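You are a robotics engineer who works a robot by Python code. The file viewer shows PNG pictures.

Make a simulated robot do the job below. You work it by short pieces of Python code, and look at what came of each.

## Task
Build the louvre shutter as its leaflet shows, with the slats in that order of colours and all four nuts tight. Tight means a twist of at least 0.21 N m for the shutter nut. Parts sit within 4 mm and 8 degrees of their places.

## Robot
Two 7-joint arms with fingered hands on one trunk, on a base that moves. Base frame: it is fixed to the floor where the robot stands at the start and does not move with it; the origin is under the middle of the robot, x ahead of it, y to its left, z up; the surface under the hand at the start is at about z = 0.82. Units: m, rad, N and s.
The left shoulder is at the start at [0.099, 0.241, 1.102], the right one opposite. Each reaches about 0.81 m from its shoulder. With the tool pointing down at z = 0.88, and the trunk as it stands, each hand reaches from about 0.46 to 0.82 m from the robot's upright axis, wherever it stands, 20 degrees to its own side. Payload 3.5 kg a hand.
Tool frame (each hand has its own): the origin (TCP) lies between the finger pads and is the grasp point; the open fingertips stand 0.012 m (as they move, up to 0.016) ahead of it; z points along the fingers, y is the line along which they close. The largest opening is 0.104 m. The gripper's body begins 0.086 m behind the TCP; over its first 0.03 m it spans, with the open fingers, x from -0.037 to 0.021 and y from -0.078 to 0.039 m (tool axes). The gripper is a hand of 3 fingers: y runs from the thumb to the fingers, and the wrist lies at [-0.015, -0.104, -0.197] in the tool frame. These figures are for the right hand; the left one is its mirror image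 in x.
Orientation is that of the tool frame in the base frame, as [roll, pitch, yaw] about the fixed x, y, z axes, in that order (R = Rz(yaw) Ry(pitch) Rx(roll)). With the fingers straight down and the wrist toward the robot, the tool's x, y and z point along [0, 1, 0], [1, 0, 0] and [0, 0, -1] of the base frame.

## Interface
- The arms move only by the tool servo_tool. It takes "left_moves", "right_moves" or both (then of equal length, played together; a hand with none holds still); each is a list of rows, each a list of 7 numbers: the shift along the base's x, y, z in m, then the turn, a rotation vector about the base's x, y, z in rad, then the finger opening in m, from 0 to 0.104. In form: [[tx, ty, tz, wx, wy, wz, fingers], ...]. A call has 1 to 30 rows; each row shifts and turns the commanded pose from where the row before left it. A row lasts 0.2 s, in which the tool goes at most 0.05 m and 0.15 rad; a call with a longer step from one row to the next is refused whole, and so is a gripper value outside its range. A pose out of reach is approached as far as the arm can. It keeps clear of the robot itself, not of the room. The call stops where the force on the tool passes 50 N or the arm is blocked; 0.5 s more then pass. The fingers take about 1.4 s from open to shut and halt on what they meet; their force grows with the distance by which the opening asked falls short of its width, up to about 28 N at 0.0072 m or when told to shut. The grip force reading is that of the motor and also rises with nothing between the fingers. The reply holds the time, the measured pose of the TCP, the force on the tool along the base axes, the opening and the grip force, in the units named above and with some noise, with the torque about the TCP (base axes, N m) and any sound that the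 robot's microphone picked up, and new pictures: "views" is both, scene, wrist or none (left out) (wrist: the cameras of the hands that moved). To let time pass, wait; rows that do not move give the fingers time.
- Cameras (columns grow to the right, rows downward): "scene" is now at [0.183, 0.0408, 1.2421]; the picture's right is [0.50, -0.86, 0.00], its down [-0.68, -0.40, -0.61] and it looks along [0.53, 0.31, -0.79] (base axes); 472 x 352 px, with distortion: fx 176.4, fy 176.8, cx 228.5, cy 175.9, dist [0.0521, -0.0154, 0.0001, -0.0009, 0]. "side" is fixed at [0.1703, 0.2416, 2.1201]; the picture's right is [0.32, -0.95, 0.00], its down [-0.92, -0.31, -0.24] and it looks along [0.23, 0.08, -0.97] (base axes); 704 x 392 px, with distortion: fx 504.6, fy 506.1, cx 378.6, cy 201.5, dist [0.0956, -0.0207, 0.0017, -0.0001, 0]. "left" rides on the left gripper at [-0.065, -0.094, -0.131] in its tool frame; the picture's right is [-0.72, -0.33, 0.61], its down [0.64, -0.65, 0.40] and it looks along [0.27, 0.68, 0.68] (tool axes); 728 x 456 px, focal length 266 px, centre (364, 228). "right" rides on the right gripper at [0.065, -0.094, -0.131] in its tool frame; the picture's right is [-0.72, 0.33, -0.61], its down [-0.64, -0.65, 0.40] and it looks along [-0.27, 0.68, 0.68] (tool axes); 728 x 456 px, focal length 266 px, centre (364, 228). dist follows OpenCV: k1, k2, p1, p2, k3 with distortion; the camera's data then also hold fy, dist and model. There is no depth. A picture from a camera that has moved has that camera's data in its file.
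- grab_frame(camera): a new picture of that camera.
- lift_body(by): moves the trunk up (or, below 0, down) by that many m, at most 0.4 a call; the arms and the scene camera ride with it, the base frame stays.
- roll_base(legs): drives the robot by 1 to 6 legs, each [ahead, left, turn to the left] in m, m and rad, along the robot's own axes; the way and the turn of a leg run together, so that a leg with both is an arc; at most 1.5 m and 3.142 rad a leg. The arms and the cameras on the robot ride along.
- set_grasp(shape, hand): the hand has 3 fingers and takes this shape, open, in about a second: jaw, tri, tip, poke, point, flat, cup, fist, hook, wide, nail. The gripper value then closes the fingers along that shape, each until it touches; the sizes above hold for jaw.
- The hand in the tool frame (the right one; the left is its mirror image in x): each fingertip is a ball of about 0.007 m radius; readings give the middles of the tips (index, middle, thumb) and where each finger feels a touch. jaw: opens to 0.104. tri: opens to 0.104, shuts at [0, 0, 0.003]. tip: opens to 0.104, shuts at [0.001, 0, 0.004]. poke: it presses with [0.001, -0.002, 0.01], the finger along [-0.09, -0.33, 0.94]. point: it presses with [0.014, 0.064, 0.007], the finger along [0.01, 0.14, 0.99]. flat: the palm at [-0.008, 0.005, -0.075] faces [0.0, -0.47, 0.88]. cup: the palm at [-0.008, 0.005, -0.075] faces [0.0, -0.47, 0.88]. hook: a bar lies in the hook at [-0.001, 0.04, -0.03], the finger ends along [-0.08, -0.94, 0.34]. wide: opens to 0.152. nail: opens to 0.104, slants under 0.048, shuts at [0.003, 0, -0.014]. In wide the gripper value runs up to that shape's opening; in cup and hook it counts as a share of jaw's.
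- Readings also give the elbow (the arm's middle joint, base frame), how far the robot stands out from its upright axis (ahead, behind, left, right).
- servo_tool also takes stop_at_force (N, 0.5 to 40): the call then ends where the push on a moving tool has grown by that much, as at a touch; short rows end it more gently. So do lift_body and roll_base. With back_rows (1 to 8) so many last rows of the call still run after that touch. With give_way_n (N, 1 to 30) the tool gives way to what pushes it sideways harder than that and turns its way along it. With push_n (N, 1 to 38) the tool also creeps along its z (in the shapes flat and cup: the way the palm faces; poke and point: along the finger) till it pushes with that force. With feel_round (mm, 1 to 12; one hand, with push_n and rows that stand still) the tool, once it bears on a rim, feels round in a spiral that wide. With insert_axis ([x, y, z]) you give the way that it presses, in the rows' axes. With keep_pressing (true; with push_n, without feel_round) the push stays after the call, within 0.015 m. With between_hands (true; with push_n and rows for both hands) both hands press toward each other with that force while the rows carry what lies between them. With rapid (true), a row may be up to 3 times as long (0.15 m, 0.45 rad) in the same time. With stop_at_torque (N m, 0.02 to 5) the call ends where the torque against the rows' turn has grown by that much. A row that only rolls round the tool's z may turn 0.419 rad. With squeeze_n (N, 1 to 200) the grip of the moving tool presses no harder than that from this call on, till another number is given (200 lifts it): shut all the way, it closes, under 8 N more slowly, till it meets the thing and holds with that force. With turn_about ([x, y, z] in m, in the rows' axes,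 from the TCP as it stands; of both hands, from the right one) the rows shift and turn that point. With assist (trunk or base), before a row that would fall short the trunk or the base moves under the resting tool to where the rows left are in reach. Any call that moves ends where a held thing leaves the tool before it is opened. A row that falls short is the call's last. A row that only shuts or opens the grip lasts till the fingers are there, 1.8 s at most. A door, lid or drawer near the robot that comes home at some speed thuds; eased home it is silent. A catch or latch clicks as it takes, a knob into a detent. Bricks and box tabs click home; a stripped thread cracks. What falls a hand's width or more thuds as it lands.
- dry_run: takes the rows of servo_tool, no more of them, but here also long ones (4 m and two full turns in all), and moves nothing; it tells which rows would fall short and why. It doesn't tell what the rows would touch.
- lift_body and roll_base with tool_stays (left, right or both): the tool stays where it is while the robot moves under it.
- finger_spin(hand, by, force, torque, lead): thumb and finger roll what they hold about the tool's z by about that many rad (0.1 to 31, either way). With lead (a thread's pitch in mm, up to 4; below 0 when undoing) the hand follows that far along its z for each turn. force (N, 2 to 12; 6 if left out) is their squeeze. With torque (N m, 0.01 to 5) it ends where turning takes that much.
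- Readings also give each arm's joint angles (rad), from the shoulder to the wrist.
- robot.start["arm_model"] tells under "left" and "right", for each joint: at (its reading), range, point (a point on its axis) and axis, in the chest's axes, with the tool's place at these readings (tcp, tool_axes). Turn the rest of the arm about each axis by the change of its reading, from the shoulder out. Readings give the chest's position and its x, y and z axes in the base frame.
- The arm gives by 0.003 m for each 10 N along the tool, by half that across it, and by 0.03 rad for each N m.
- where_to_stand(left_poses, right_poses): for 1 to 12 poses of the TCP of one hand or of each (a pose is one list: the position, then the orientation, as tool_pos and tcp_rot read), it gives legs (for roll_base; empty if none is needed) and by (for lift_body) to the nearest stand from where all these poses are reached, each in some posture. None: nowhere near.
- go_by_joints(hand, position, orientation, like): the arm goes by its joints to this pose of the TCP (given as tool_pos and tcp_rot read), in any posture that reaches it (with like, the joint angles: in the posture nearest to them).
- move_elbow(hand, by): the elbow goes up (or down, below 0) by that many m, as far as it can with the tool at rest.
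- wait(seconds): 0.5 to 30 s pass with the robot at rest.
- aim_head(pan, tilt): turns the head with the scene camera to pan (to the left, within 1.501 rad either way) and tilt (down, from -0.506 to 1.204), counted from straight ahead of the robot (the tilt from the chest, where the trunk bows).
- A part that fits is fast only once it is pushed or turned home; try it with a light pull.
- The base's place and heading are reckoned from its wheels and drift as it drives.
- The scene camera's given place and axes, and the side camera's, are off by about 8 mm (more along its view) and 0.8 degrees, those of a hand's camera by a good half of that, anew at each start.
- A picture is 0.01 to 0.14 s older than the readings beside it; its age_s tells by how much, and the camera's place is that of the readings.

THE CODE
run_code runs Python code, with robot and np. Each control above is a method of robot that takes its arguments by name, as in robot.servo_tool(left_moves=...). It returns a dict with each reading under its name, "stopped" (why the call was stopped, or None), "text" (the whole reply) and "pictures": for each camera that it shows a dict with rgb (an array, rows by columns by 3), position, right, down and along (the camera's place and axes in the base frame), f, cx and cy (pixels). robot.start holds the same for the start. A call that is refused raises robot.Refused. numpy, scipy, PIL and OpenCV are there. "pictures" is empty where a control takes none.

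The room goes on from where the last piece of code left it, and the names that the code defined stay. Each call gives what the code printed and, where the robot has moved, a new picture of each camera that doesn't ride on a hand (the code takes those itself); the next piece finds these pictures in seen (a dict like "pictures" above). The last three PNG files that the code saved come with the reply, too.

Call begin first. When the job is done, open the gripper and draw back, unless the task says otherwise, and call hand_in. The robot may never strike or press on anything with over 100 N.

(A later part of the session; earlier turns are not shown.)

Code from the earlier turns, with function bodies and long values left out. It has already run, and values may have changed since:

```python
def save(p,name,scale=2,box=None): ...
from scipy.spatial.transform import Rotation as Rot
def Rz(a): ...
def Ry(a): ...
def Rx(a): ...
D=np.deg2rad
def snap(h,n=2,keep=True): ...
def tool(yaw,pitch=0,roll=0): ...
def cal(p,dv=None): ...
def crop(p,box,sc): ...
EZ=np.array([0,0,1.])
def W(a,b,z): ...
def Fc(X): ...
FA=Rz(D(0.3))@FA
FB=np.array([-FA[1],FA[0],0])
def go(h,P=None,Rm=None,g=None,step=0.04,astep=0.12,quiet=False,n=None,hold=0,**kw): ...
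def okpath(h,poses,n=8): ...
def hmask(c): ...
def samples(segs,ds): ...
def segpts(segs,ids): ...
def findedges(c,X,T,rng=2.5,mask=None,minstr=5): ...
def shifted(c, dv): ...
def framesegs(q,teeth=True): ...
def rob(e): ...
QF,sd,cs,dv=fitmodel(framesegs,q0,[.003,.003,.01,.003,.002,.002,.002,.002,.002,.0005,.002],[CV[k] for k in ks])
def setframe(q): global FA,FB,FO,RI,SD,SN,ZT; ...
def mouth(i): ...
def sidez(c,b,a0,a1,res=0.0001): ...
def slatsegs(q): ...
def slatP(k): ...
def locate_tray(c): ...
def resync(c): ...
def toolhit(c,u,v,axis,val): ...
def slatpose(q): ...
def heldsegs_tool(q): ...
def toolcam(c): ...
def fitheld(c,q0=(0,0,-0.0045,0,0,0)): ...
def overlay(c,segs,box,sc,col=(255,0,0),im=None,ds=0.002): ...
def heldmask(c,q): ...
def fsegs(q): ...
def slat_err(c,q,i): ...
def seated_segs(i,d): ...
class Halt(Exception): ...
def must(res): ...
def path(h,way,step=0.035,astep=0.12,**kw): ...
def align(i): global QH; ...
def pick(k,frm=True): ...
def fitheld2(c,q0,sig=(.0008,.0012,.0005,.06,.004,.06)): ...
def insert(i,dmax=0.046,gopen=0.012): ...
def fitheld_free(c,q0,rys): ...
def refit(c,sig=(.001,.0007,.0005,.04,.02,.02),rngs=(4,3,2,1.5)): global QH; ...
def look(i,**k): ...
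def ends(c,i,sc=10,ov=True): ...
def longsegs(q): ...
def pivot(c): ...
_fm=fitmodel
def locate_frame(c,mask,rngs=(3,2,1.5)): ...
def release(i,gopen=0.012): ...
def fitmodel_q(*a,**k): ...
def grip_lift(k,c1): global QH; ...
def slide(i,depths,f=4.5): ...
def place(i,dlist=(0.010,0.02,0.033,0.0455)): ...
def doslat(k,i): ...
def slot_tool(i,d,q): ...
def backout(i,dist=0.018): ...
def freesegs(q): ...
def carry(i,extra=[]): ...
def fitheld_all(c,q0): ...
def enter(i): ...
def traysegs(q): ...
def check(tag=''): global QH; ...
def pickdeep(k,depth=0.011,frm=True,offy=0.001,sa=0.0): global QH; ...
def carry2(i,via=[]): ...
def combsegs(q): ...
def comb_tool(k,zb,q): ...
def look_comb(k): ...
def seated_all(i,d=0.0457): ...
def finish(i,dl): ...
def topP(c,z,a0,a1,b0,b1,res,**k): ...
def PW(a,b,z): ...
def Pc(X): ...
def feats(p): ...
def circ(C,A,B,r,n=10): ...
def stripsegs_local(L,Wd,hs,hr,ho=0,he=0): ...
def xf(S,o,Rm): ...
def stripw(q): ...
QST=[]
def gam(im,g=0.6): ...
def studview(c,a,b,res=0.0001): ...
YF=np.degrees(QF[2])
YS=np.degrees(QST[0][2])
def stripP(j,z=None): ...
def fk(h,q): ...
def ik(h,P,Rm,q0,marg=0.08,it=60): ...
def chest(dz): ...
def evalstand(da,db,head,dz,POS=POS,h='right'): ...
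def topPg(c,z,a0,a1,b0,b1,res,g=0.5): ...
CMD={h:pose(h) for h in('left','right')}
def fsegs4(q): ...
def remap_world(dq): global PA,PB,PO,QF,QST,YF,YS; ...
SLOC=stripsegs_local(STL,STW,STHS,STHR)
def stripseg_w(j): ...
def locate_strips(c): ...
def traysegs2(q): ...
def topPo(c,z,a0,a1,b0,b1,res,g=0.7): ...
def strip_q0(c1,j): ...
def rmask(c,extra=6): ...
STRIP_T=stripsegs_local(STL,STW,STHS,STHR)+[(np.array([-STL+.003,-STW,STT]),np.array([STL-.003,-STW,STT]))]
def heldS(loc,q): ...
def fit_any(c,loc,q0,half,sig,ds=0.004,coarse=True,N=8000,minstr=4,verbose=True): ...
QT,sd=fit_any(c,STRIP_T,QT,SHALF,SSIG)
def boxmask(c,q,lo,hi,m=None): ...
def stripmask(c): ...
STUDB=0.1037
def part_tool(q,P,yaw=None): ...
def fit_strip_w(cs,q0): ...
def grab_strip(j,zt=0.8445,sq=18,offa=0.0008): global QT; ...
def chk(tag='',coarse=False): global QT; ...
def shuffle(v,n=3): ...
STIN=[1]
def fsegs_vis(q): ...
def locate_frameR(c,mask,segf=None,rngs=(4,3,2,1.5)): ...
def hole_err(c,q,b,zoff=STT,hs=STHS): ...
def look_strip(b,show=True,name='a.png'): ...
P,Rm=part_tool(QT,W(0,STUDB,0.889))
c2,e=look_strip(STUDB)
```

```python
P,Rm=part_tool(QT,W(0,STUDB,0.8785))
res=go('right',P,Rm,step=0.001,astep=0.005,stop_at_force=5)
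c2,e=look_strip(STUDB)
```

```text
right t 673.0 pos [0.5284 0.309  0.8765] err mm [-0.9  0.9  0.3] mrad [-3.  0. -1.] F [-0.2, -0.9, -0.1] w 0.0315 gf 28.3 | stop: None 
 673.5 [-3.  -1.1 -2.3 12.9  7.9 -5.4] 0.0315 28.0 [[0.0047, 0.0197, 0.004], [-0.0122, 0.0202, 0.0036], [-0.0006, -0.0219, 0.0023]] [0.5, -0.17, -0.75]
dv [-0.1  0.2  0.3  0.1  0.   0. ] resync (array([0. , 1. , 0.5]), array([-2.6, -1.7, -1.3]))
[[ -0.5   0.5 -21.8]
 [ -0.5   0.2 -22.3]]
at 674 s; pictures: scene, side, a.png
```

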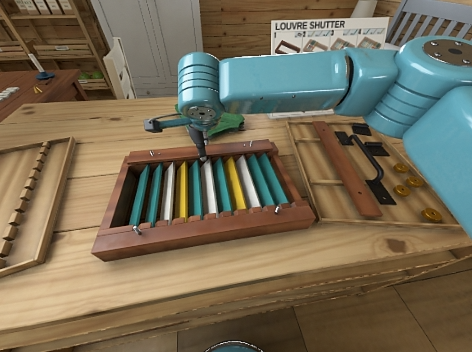

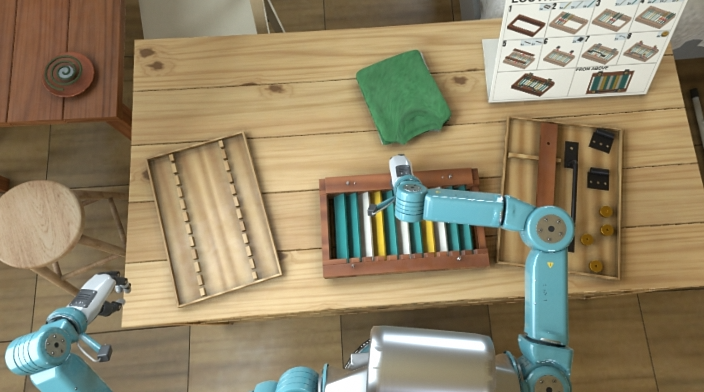

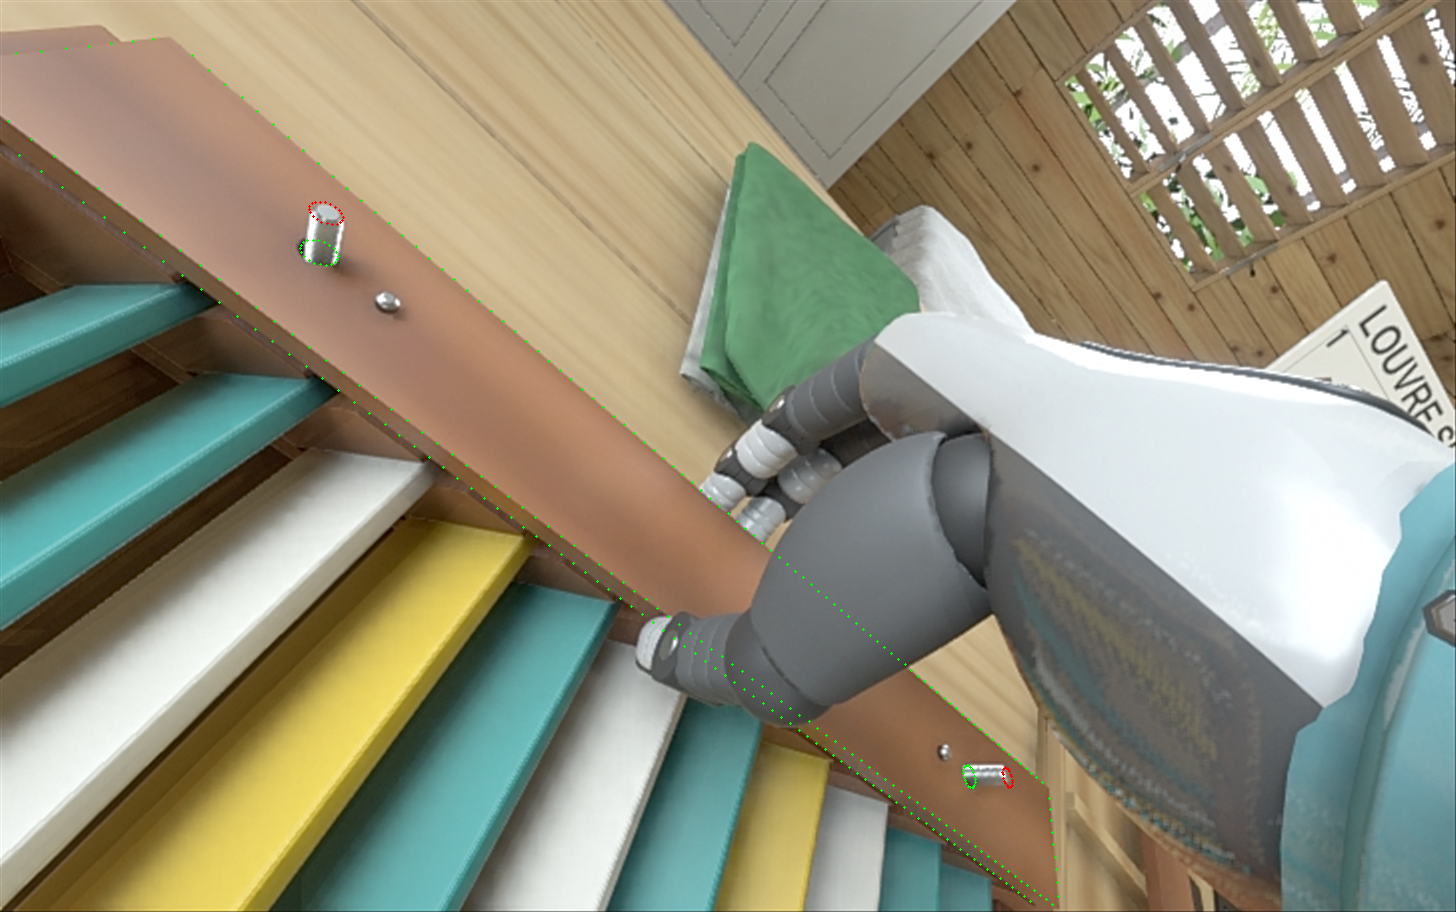

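```python
res=go('right',CMD['right'][0]-0.0012*EZ,step=0.001,stop_at_force=3)
res=go('right',g=0.046,hold=3)
res=go('right',CMD['right'][0]+0.05*EZ,step=0.01)
c=cal(snap('right',keep=False))
def placed_strip(q):
    return xf(SLOC,W(q[0],q[1],q[2]),Rz(D(YF)-np.pi/2+np.pi/2+q[3])@Rx(q[4])@Ry(q[5]))
print(np.array(SLOC).reshape(-1,3).min(0),np.array(SLOC).reshape(-1,3).max(0))
im=gam(crop(c,(0,0,728,456),2),0.7)
im=overlay(c,placed_strip([0,STUDB,0.875,0,0,0]),(0,0,728,456),2,im=im,col=(0,255,0),ds=0.004)
save(im,'a.png',1)
```

```text
right t 674.2 pos [0.5303 0.3087 0.8752] err mm [ 1.  -0.3 -0.2] mrad [-1.  2.  0.] F [0.3, 0.9, -0.7] w 0.0315 gf 28.4 | stop: None 
right t 676.0 pos [0.5278 0.3088 0.8759] err mm [-1.5 -0.2  0.5] mrad [-1.  2.  0.] F [0.31, 0.16, -0.4] w 0.0464 gf 0.0 | stop: None 
right t 677.5 pos [0.5291 0.3084 0.9262] err mm [-0.2 -0.6  0.8] mrad [-1.  2.  0.] F [-0.4, 0.4, 0.4] w 0.0464 gf 0.1 | stop: None 
[-0.1868 -0.021   0.    ] [0.1868 0.021  0.    ]
at 678 s; pictures: scene, side, a.png
```

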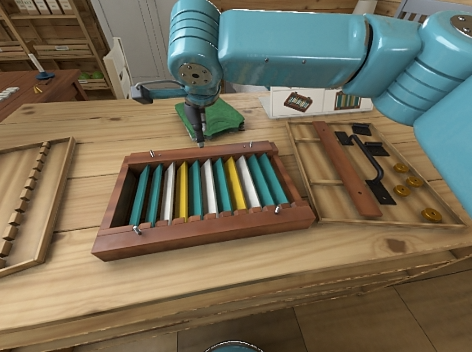

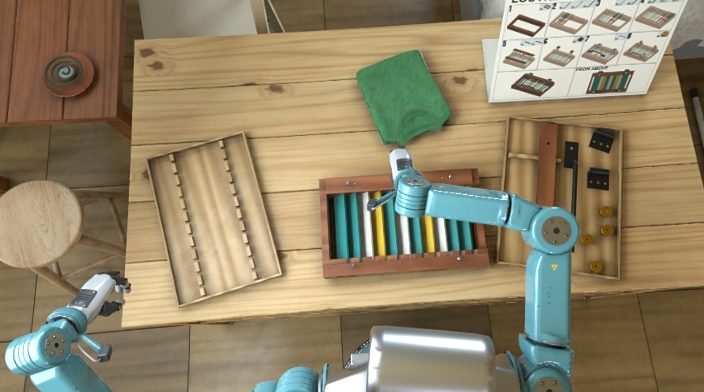

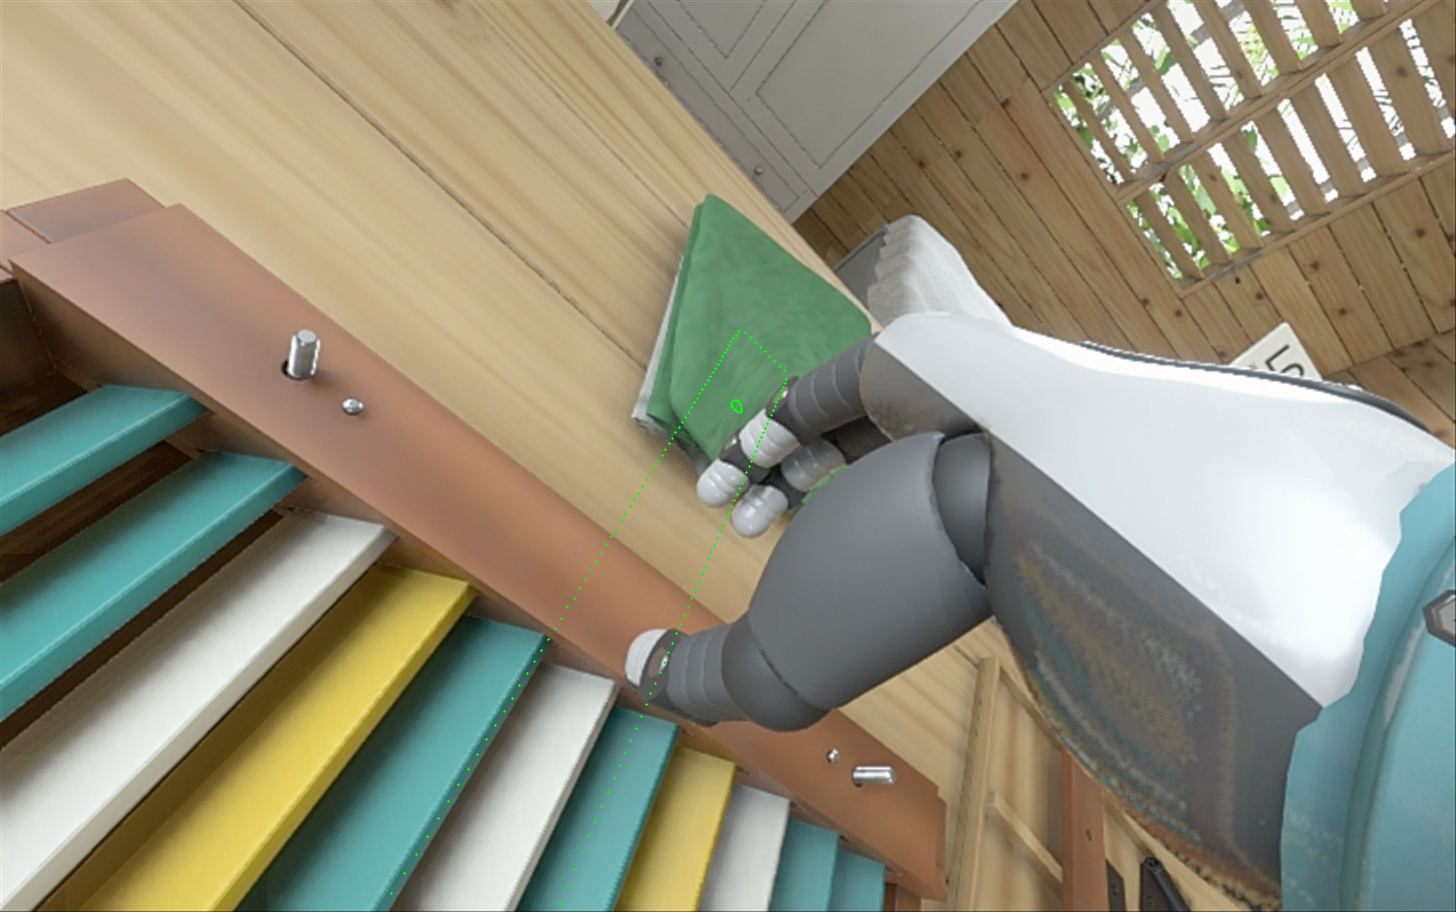

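```python
def placed_strip(q):
    return xf(SLOC,W(q[0],q[1],q[2]),Rz(D(YF)-np.pi/2+q[3])@Rx(q[4])@Ry(q[5]))
q,sd,cs,dv=_fm(lambda q:placed_strip(q)+framesegs(QF,False),[0,STUDB,0.875,0,0,0],[.002,.002,.003,.01,.01,.01],[c],ds=0.004,vsig=(0.0008,0.001),masks=[rmask(c)],rngs=(5,3,2,1.5))
print(q*1000,sd*1000,dv*1000)
im=gam(crop(c,(0,0,728,456),2),0.7)
im=overlay(cs[0],placed_strip(q),(0,0,728,456),2,im=im,col=(0,255,0),ds=0.004)
save(im,'a.png',1)
print(QST, YS, STIN)
RS=tool(np.degrees(QST[1][2])+90); P=stripP(1,0.0)
way=[(CMD['right'][0]*[1,1,0]+0.95*EZ,CMD['right'][1]),(P+0.95*EZ,RS),(P+0.865*EZ,RS)]
print(okpath('right',way))
```

```text
n [237] med [0.11]
[ -0.2322 103.1424 874.9149   1.1703 -10.1127   1.3328] [0.3888 0.344  0.2801 1.3483 4.5541 2.1434] [[-0.2019 -0.7209 -0.4414 -0.0855 -0.1161 -0.1946]]
[array([0.6202, 0.0043, 0.2222, 0.8462, 0.1868, 0.0211, 0.1299, 0.0036, 0.0001, 0.0002]), array([ 0.6338, -0.0581,  0.1987,  0.8458,  0.1869,  0.0211,  0.1301,  0.0036,  0.    ,  0.0002])] 11.345983655048556 [1]
True
at 678 s; pictures: scene, side, a.png
```

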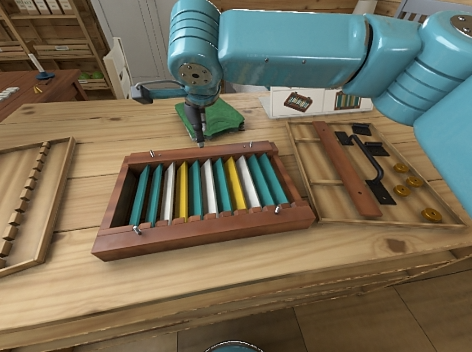

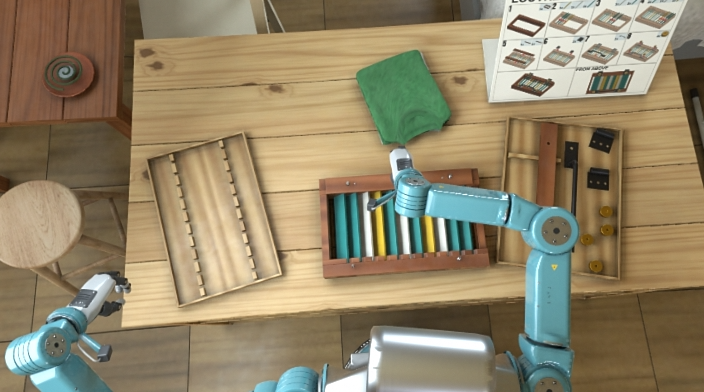

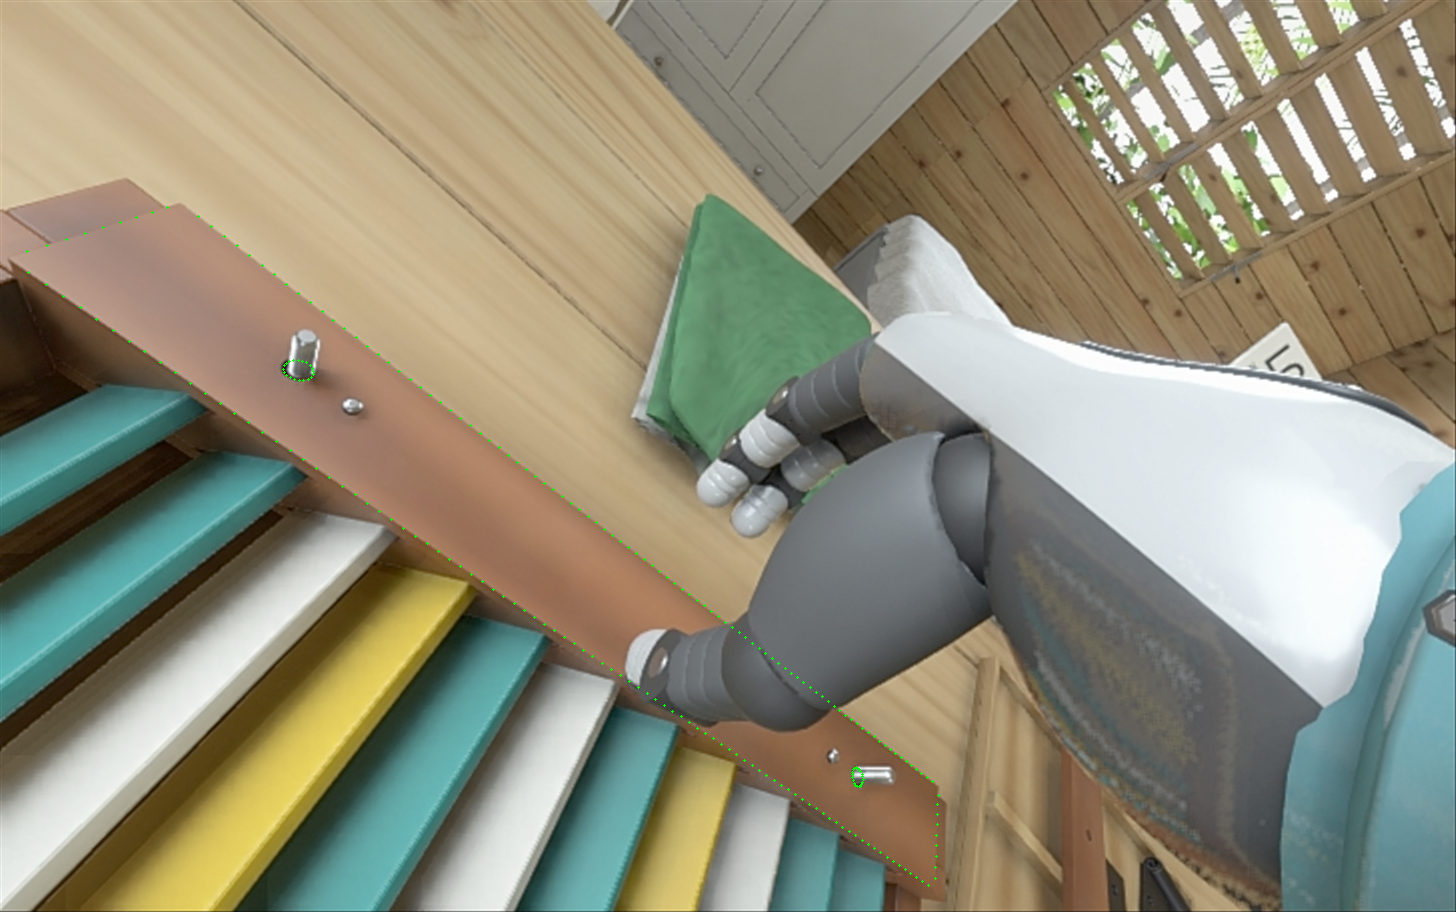

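```python
print(Pc(stripP(1)))
path('right',way[:2],step=0.03)
res=go('right',P+0.875*EZ,RS,g=0.048,step=0.02)
c,dv=locate_strips(cal(snap('right',keep=False))); print(dv*1000,resync(c))
im=gam(crop(c,(0,0,728,456),2),0.7)
im=overlay(c,stripseg_w(1),(0,0,728,456),2,im=im,col=(0,255,0),ds=0.004)
save(im,'a.png',1); CV1=c
```

```text
[-0.0078  0.0049  0.8458]
right t 682.8 pos [ 0.6334 -0.0585  0.8765] err mm [-0.4 -0.4  1.5] mrad [-3. -1. -0.] F [-0.7, 0.4, -0.1] w 0.0478 gf 0.1 | stop: None 
n [173] med [0.18]
[ 1.0099  1.2816 -0.5546  1.1453 -0.0707 -2.0946] (array([-0.4,  0.1, -0.1]), array([-1.8, -1.9, -3.7]))
at 683 s; pictures: scene, side, a.png
```

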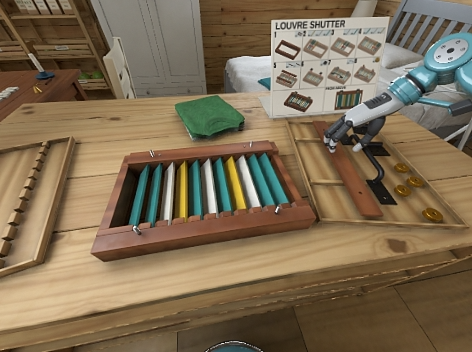

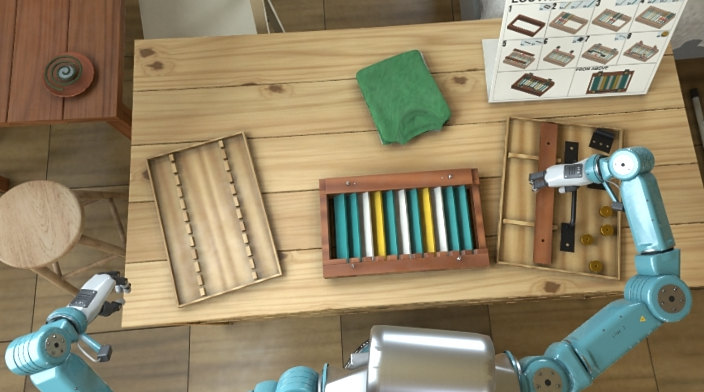

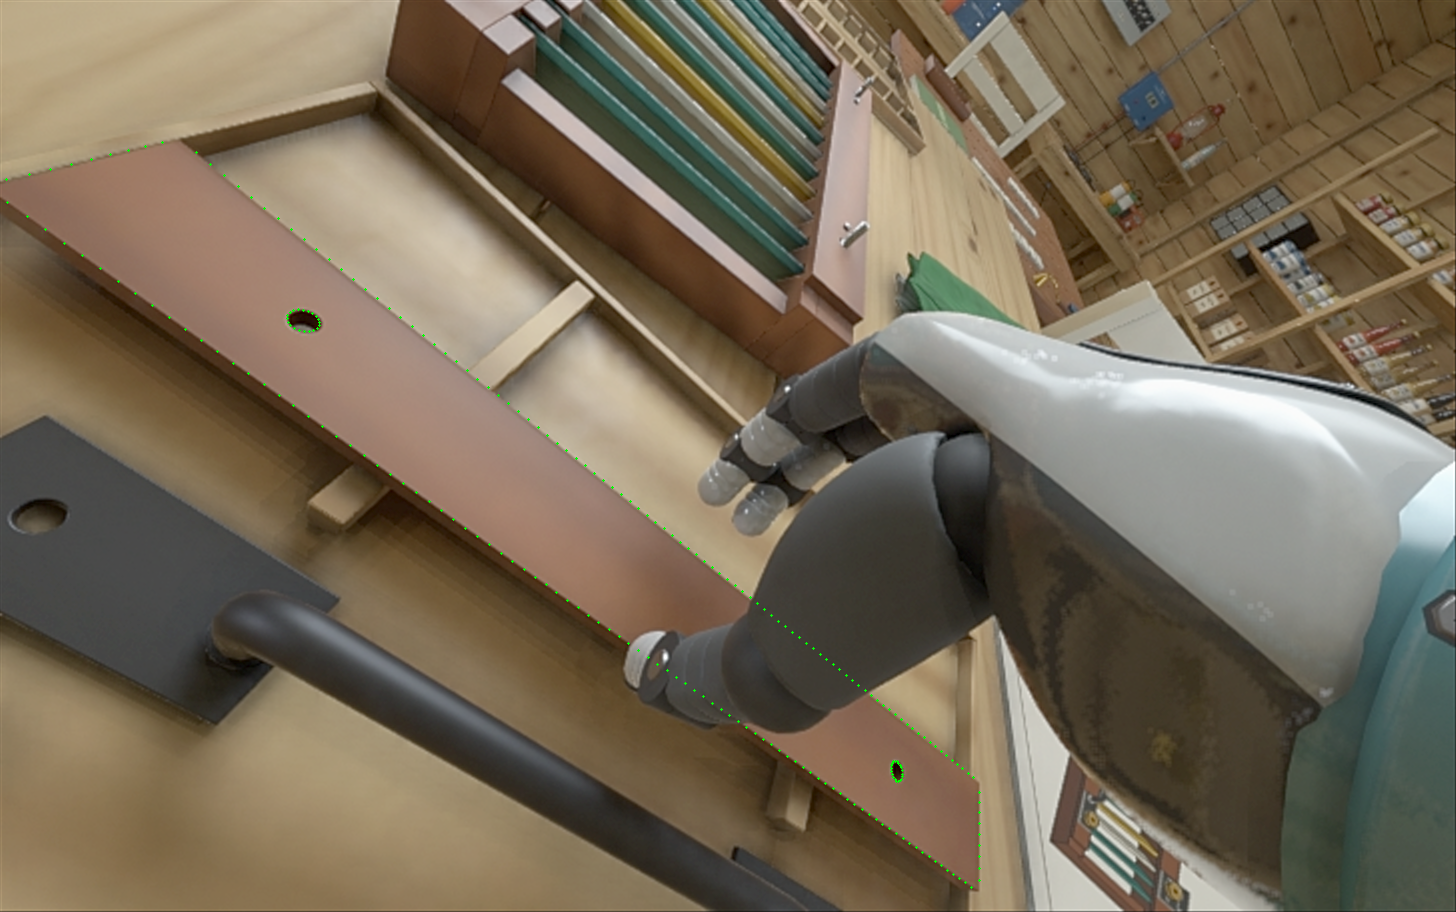

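```python
grab_strip(1,sq=200,offa=0.0)
c=chk('grip')
P0=CMD['right'][0]
must(go('right',P0+0.012*EZ,step=0.002)); c=chk('12')
must(go('right',P0+0.04*EZ,step=0.004)); c=chk('40')
im=gam(crop(c,(0,0,728,456),2),0.7)
im=overlay(toolcam(c),heldS(STRIP_T,QT),(0,0,728,456),2,im=im,col=(0,255,0),ds=0.004)
save(im,'a.png',1)
```

```text
n [171] med [0.18]
[ 0.9719  1.4722 -0.1847  0.693   1.2413 -2.3219] (array([-0.8,  0.5,  1.1]), array([2.4, 0. , 1.6]))
right t 686.5 pos [ 0.635  -0.0587  0.8436] err mm [ 1.2 -0.6 -0.9] mrad [ 2. -2.  4.] F [-0.3, -0.2, -0.8] w 0.0478 gf 0.0 | stop: None 
n [168] med [0.17]
(array([ 1.4,  0.8, -1.2]), array([2.6, 0.7, 2.2])) [ 0.6352 -0.0573  0.8433] None
[ 1.5014 -0.5037 -2.4663  2.6474 -0.1436  2.156 ]
right t 688.4 pos [ 0.6351 -0.0586  0.8434] err mm [-0.1 -1.3  0.1] mrad [-1. -2.  2.] F [0.03, 0.11, 0.11] w 0.0323 gf 27.7 | stop: None 
[[0.0053, 0.0202, 0.0043], [-0.0121, 0.0197, 0.0043], [-0.0002, -0.0212, 0.0035]] [[0.0049, 0.0242, 0.0039], [-0.012, 0.0253, 0.0041], [0.0, -0.0264, 0.0026]]
grip 688.9 [ 1.1 -0.6 -2.6 10.8 -0.1 12.6] 0.0318 27.8 [[0.0047, 0.0208, 0.0041], [-0.012, 0.0192, 0.0039], [-0.0005, -0.0215, 0.0028]] [0.47, -0.13, 0.12]
right t 690.6 pos [ 0.6356 -0.0585  0.8557] err mm [ 0.4 -1.2  0.4] mrad [-1. -2.  2.] F [-0.3, 0.6, -1.2] w 0.032 gf 28.5 | stop: None 
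12 691.1 [  9.    0.4  -3.1  99.  -38.5  22.7] 0.032 28.1 [[0.0056, 0.0196, 0.0036], [-0.0124, 0.0211, 0.0039], [-0.0013, -0.0221, 0.0026]] [0.07, -0.04, -0.77]
right t 693.0 pos [ 0.6357 -0.0572  0.8825] err mm [ 0.5  0.1 -0.8] mrad [-1. -2.  2.] F [0.4, -0.1, -0.8] w 0.032 gf 28.0 | stop: None 
40 693.5 [ 1.6 -0.5 -2.5 11.7  6.6 -1.8] 0.032 28.2 [[0.0059, 0.02, 0.0045], [-0.0125, 0.0199, 0.0042], [0.0005, -0.0219, 0.0037]] [0.05, -0.65, -0.82]
at 694 s; pictures: scene, side, a.png
```

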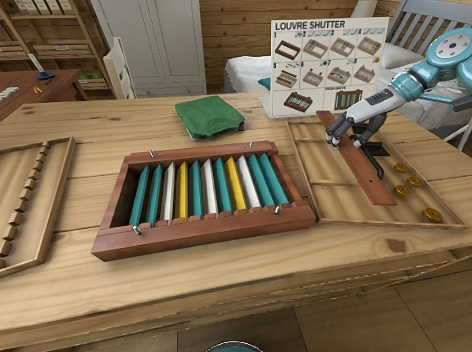

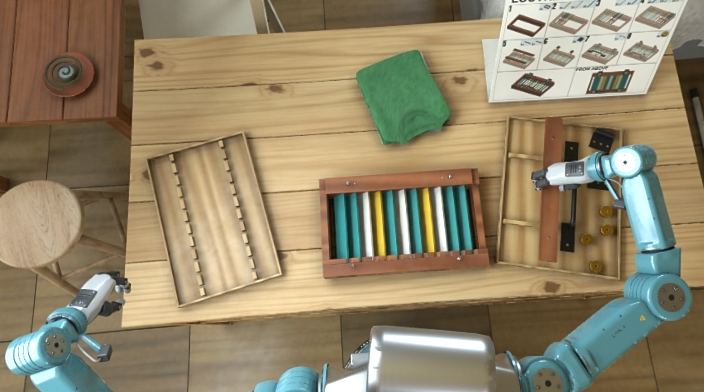

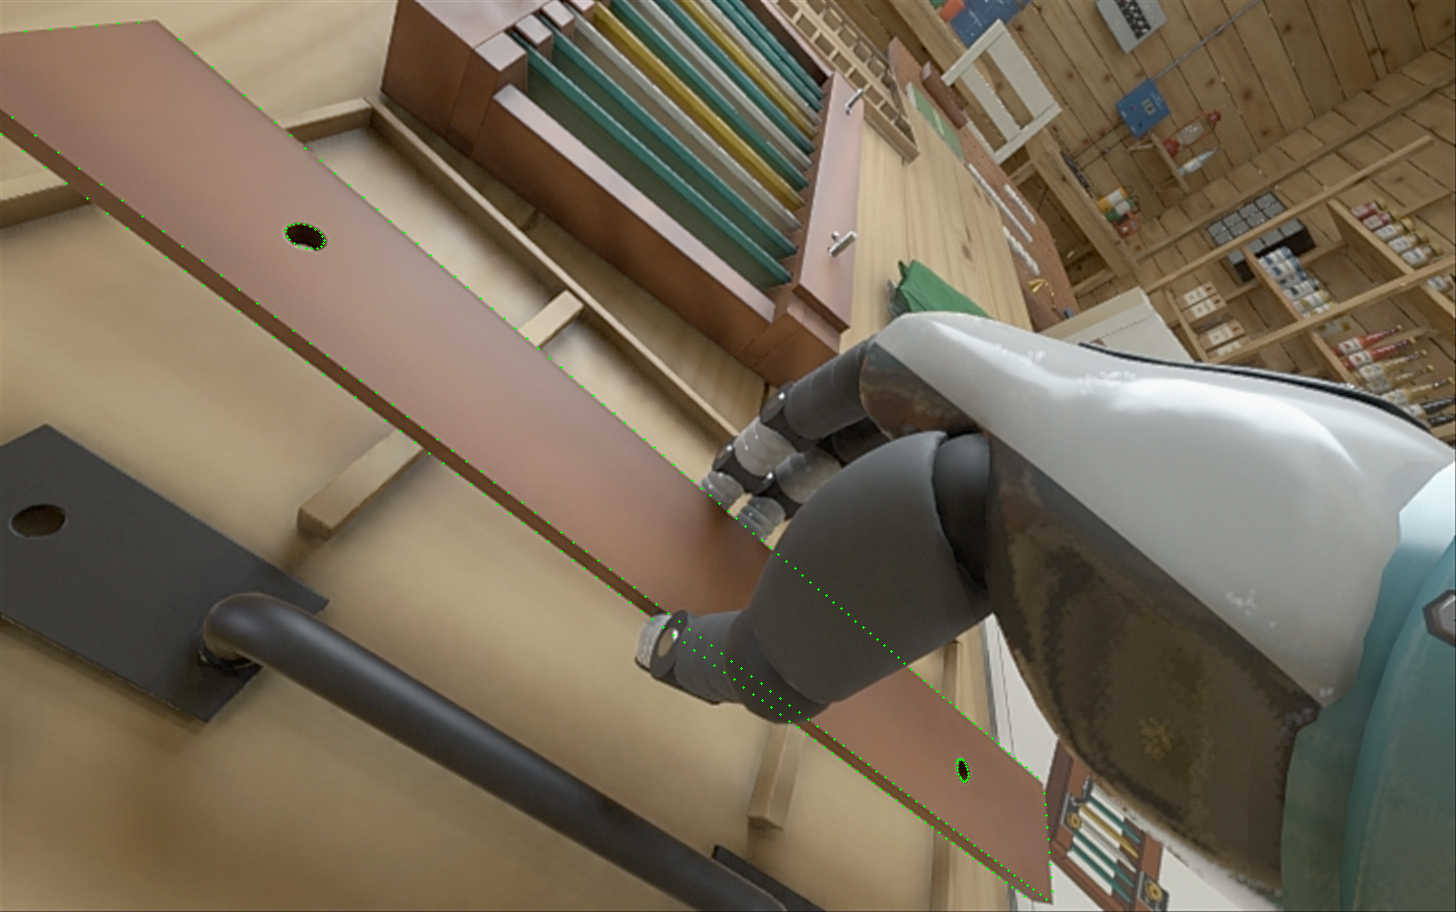

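```python
P1=CMD['right'][0]*[1,1,0]+0.925*EZ; R1=CMD['right'][1]
P2,R2=part_tool(QT,W(0,-STUDB,0.9275))
from scipy.spatial.transform import Slerp
def mid(Pa,Ra,Pb,Rb,t): return Pa+(Pb-Pa)*t, Rot.from_rotvec(Rot.from_matrix(Rb@Ra.T).as_rotvec()*t).as_matrix()@Ra
way=[(P1,R1),mid(P1,R1,P2,R2,0.5),(P2,R2)]
print(okpath('right',way))
must(go('right',P1,R1,step=0.006)); c=chk('up')
must(go('right',*way[1],step=0.008,astep=0.035)); c=chk('mid')
must(go('right',P2,R2,step=0.008,astep=0.035)); 
c2,e=look_strip(-STUDB)
```

```text
True
right t 695.3 pos [ 0.6364 -0.0591  0.9258] err mm [ 1.2 -1.8  0.8] mrad [-1. -0.  2.] F [0.0, -0.3, -1.2] w 0.032 gf 28.2 | stop: None 
up 695.8 [ 1.4 -0.6 -2.7 12.5  7.4 -2.4] 0.032 28.1 [[0.0062, 0.0199, 0.0033], [-0.012, 0.02, 0.0034], [-0.0003, -0.0216, 0.003]] [0.01, -0.21, -0.9]
right t 701.4 pos [0.4858 0.0823 0.9266] err mm [-1.6 -0.5  1.6] mrad [4. 6. 4.] F [1.1, 0.4, -0.9] w 0.0321 gf 28.2 | stop: None 
mid 701.9 [ 2.2 -0.8 -2.6  3.6 -2.2 15.5] 0.0321 27.5 [[0.0073, 0.0201, 0.0043], [-0.0105, 0.0199, 0.004], [0.0002, -0.0216, 0.0031]] [-0.26, 0.27, -1.01]
right t 707.6 pos [0.3372 0.2233 0.9242] err mm [-2.4  0.5 -0.8] mrad [4. 5. 5.] F [0.9, -0.6, -0.7] w 0.0321 gf 28.0 | stop: None 
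 708.1 [ 1.7 -0.5 -2.4  3.9 -3.  22.7] 0.0321 28.0 [[0.005, 0.0208, 0.0044], [-0.0099, 0.0204, 0.0036], [0.0014, -0.022, 0.0027]] [-0.16, -0.14, -0.5]
dv [ 0.2 -0.1 -0.1  0.2  0.1 -0. ] resync (array([-2.2, -0.2,  0.5]), array([3.7, 3.2, 4.2]))
[[-0.7  0.6 26.3]
 [-0.8 -4.7 27.6]]
at 708 s; pictures: scene, side, a.png
```

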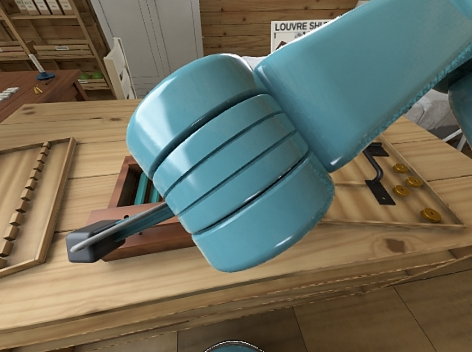

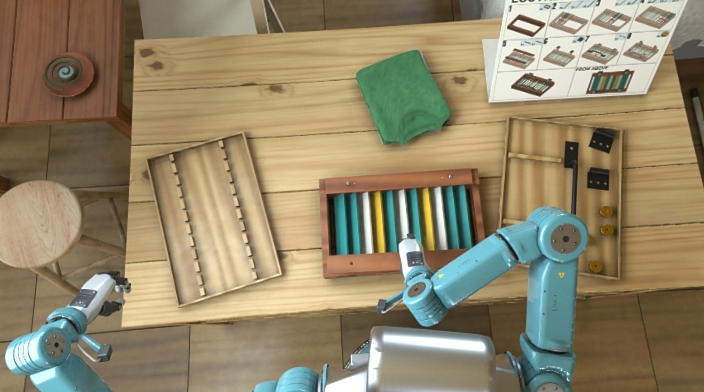

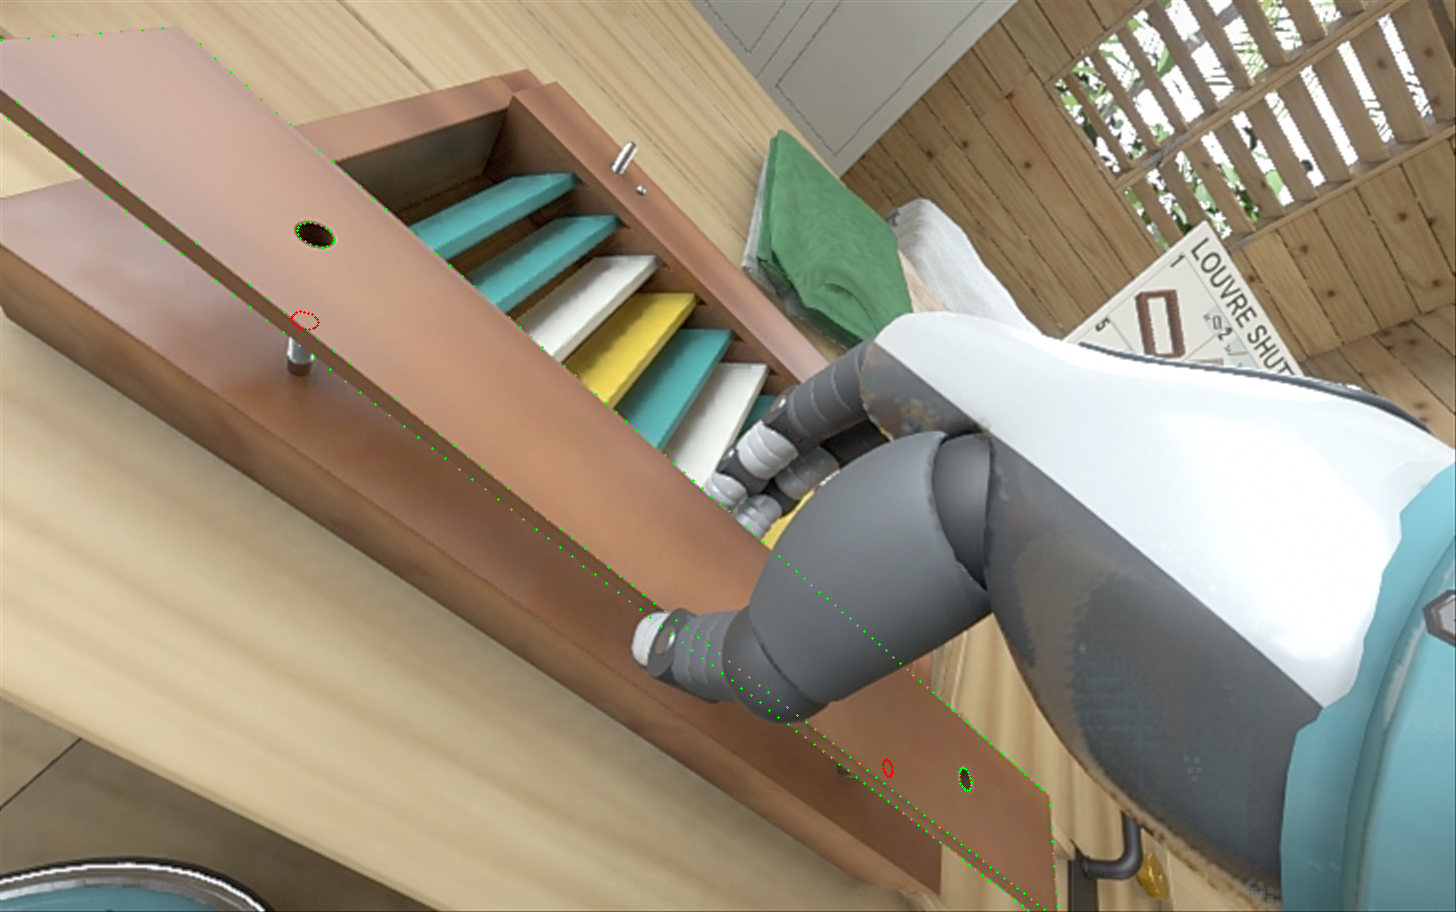

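```python
QS0=q.copy(); QS0[4]=0; QS0[5]=0; QS0[2]=0.875; QS0[1]=0.1035
print(QF)
def frame2(q=None):
    La,Lb,bi=QF[4],QF[5],QF[6]; z=QF[3]
    S=[(W(-La+.003,-Lb,z),W(La-.003,-Lb,z))]
    for e in(-1,1):
        S.append((W(e*La,-Lb+.003,z),W(e*La,-bi-.003,z)))
        S.append((W(e*La,-Lb,z-.003),W(e*La,-Lb,z-.03)))
    S.append((W(-La,bi+.003,z),W(-La,Lb-.003,z)))
    S+=[s for s in placed_strip(QS0)][:4]
    return S
print(len(SLOC),SLOC[:5])
def look_strip(b,show=True,name='a.png',segf=frame2):
    c=chk()
    c2,dv=locate_frameR(c,stripmask(c),segf); print('dv',(dv*1000).round(1),'resync',resync(c2)); e=hole_err(c2,QT,b); print(e.round(1))
    if show:
        im=crop(c2,(0,0,728,456),2)
        im=gam(im,0.7)
        im=overlay(c2,[(c2['tcp']+c2['R']@a,c2['tcp']+c2['R']@b_) for a,b_ in heldS(STRIP_T,QT)],(0,0,728,456),2,im=im,ds=0.004,col=(0,255,0))
        S=[]
        for a in(-.13,.13): S+=circ(W(a,b,0.893),FA,FB,0.003)+circ(W(a,b,0.867),FA,FB,0.003)
        im=overlay(c2,S+segf(),(0,0,728,456),2,im=im,col=(255,0,0),ds=0.003)
        save(im,name,1)
    return c2,e
c2,e=look_strip(-STUDB,name='b.png')
P,Rm=part_tool(QT,W(0,-STUDB,0.893+0.008+0.009))
res=go('right',P,Rm,step=0.003,astep=0.01,stop_at_force=3)
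c2,e=look_strip(-STUDB)
```

```text
[ 0.4339  0.2647  0.4019  0.8671  0.2045  0.1245  0.0831  0.0949 -0.1376  0.0309  0.0124]
26 [(array([-0.1838, -0.021 , -0.    ]), array([ 0.1838, -0.021 ,  0.    ])), (array([-0.1868, -0.019 , -0.    ]), array([-0.1868,  0.019 ,  0.    ])), (array([-0.1868, -0.019 , -0.    ]), array([-0.1868,  0.019 ,  0.    ])), (array([-0.1263,  0.    ,  0.    ]), array([-0.127 ,  0.0022,  0.    ])), (array([-0.127 ,  0.0022,  0.    ]), array([-0.1289,  0.0035,  0.    ]))]
 708.6 [ 1.3 -0.5 -2.5  8.4  1.8  5.2] 0.0319 28.5 [[0.0045, 0.0198, 0.0045], [-0.0099, 0.02, 0.0037], [0.0005, -0.0225, 0.003]] [-0.04, 0.28, -1.01]
dv [-0.   0.  -0.2 -0.8  0.9 -0.2] resync (array([-0. ,  0.2, -0.1]), array([-1. ,  0.9, -0.1]))
[[-0.5 -1.7 26.8]
 [-0.5 -2.5 27. ]]
right t 710.4 pos [0.3393 0.2224 0.9079] err mm [-0.1 -0.8  0.4] mrad [ 2. -2. -2.] F [0.1, -0.4, -1.1] w 0.0319 gf 28.1 | stop: None 
 710.9 [ 1.2 -0.6 -2.6  9.6  2.3  3.8] 0.0319 27.6 [[0.0049, 0.0199, 0.0038], [-0.0097, 0.0202, 0.0038], [0.0002, -0.0221, 0.0029]] [-0.34, 0.08, -0.67]
dv [ 0.3  0.6 -0.   0.2  0.4 -0.4] resync (array([ 0.9, -0.3, -0. ]), array([-0.5, -0.9, -3.2]))
[[0.7 0.8 9.1]
 [0.7 0.4 9.2]]
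at 711 s; pictures: scene, side, b.png, a.png
```

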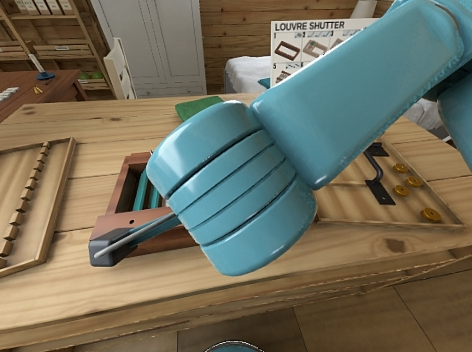

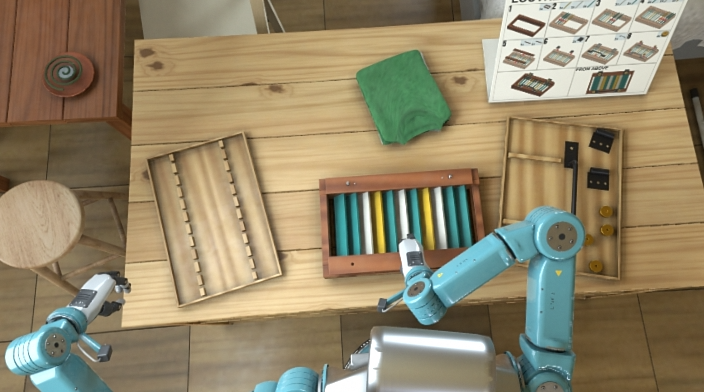

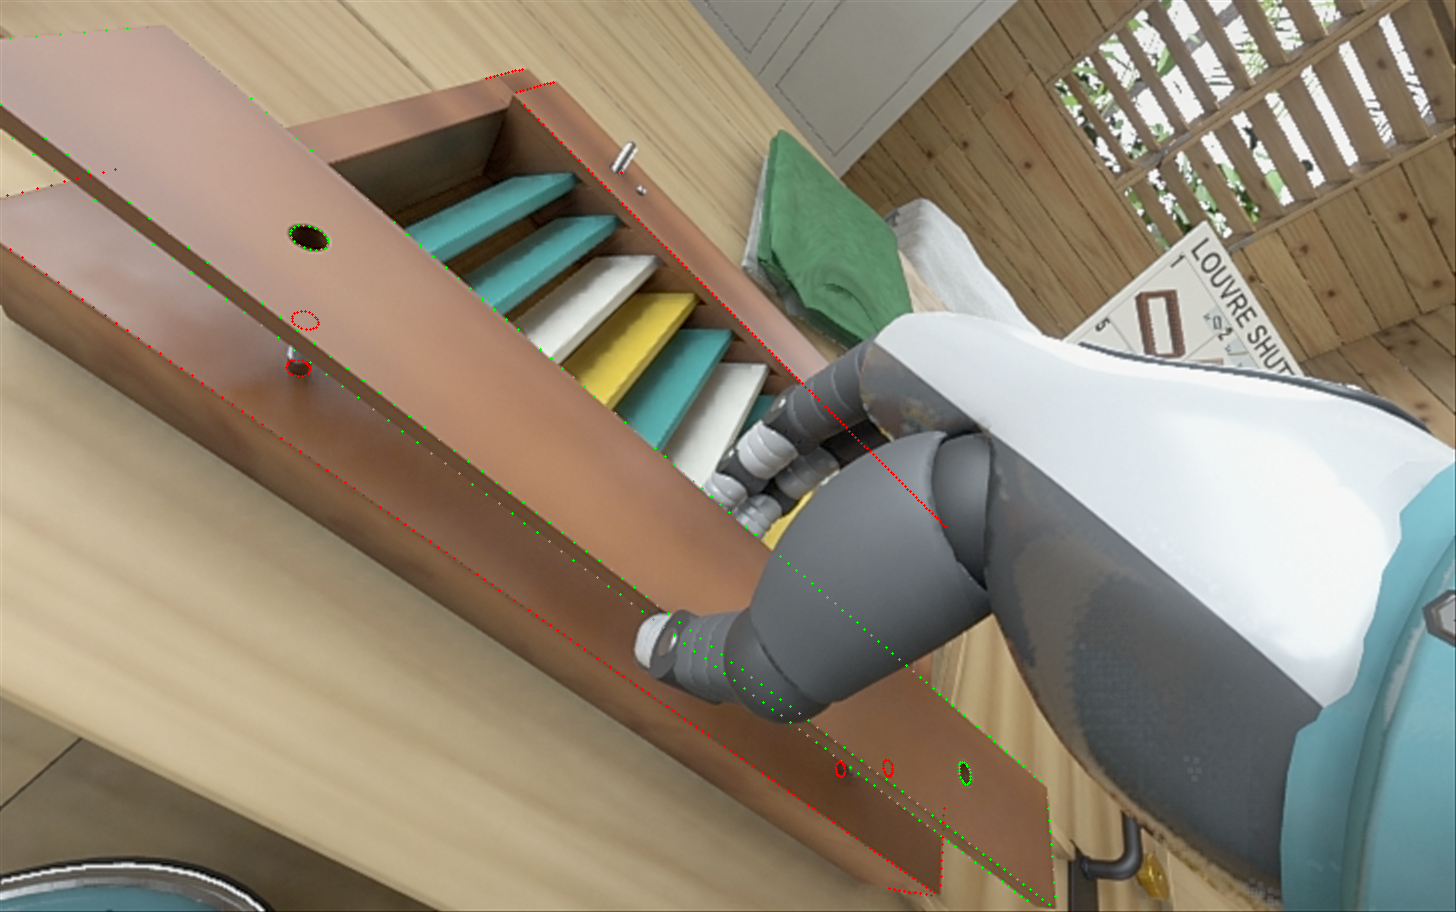

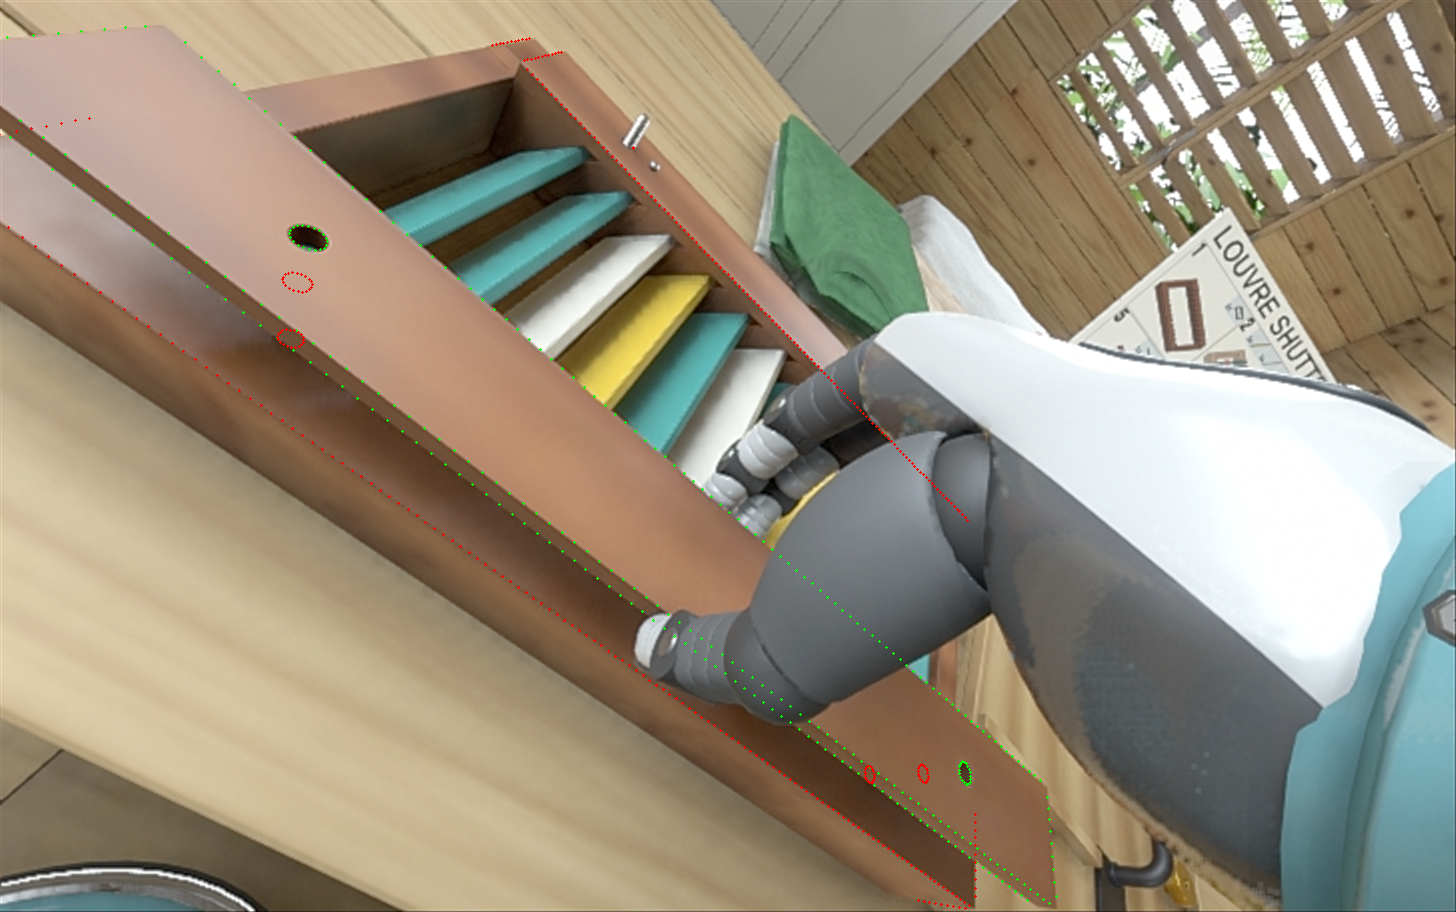

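```python
P,Rm=part_tool(QT,W(0,-STUDB,0.893+0.008+0.002))
res=go('right',P,Rm,step=0.0015,astep=0.005,stop_at_force=3)
c2,e=look_strip(-STUDB,name='b.png')
if np.hypot(e[:,0],e[:,1]).max()<1.2:
    P,Rm=part_tool(QT,W(0,-STUDB,0.893+0.008-0.004))
    res=go('right',P,Rm,step=0.001,astep=0.005,stop_at_force=3)
    c2,e=look_strip(-STUDB)
```

```text
right t 712.4 pos [0.3396 0.2235 0.9007] err mm [0.1 0.2 0.3] mrad [ 2. -0. -0.] F [-0.4, -0.5, -0.9] w 0.0319 gf 28.0 | stop: None 
 713.0 [  0.8   0.7  -2.5 -98.2  -2.4  -8.8] 0.0319 28.4 [[0.0065, 0.0205, 0.0046], [-0.0112, 0.0212, 0.0044], [-0.0012, -0.0216, 0.0023]] [0.15, 0.13, -1.06]
dv [ 0.2  0.2 -0.6 -0.3  0.4  0.2] resync (array([ 0.1,  0.7, -0.2]), array([-0.3, -0. , -1.6]))
[[-0.1  1.1  1. ]
 [-0.1  4.   2.4]]
at 713 s; pictures: scene, side, b.png
```

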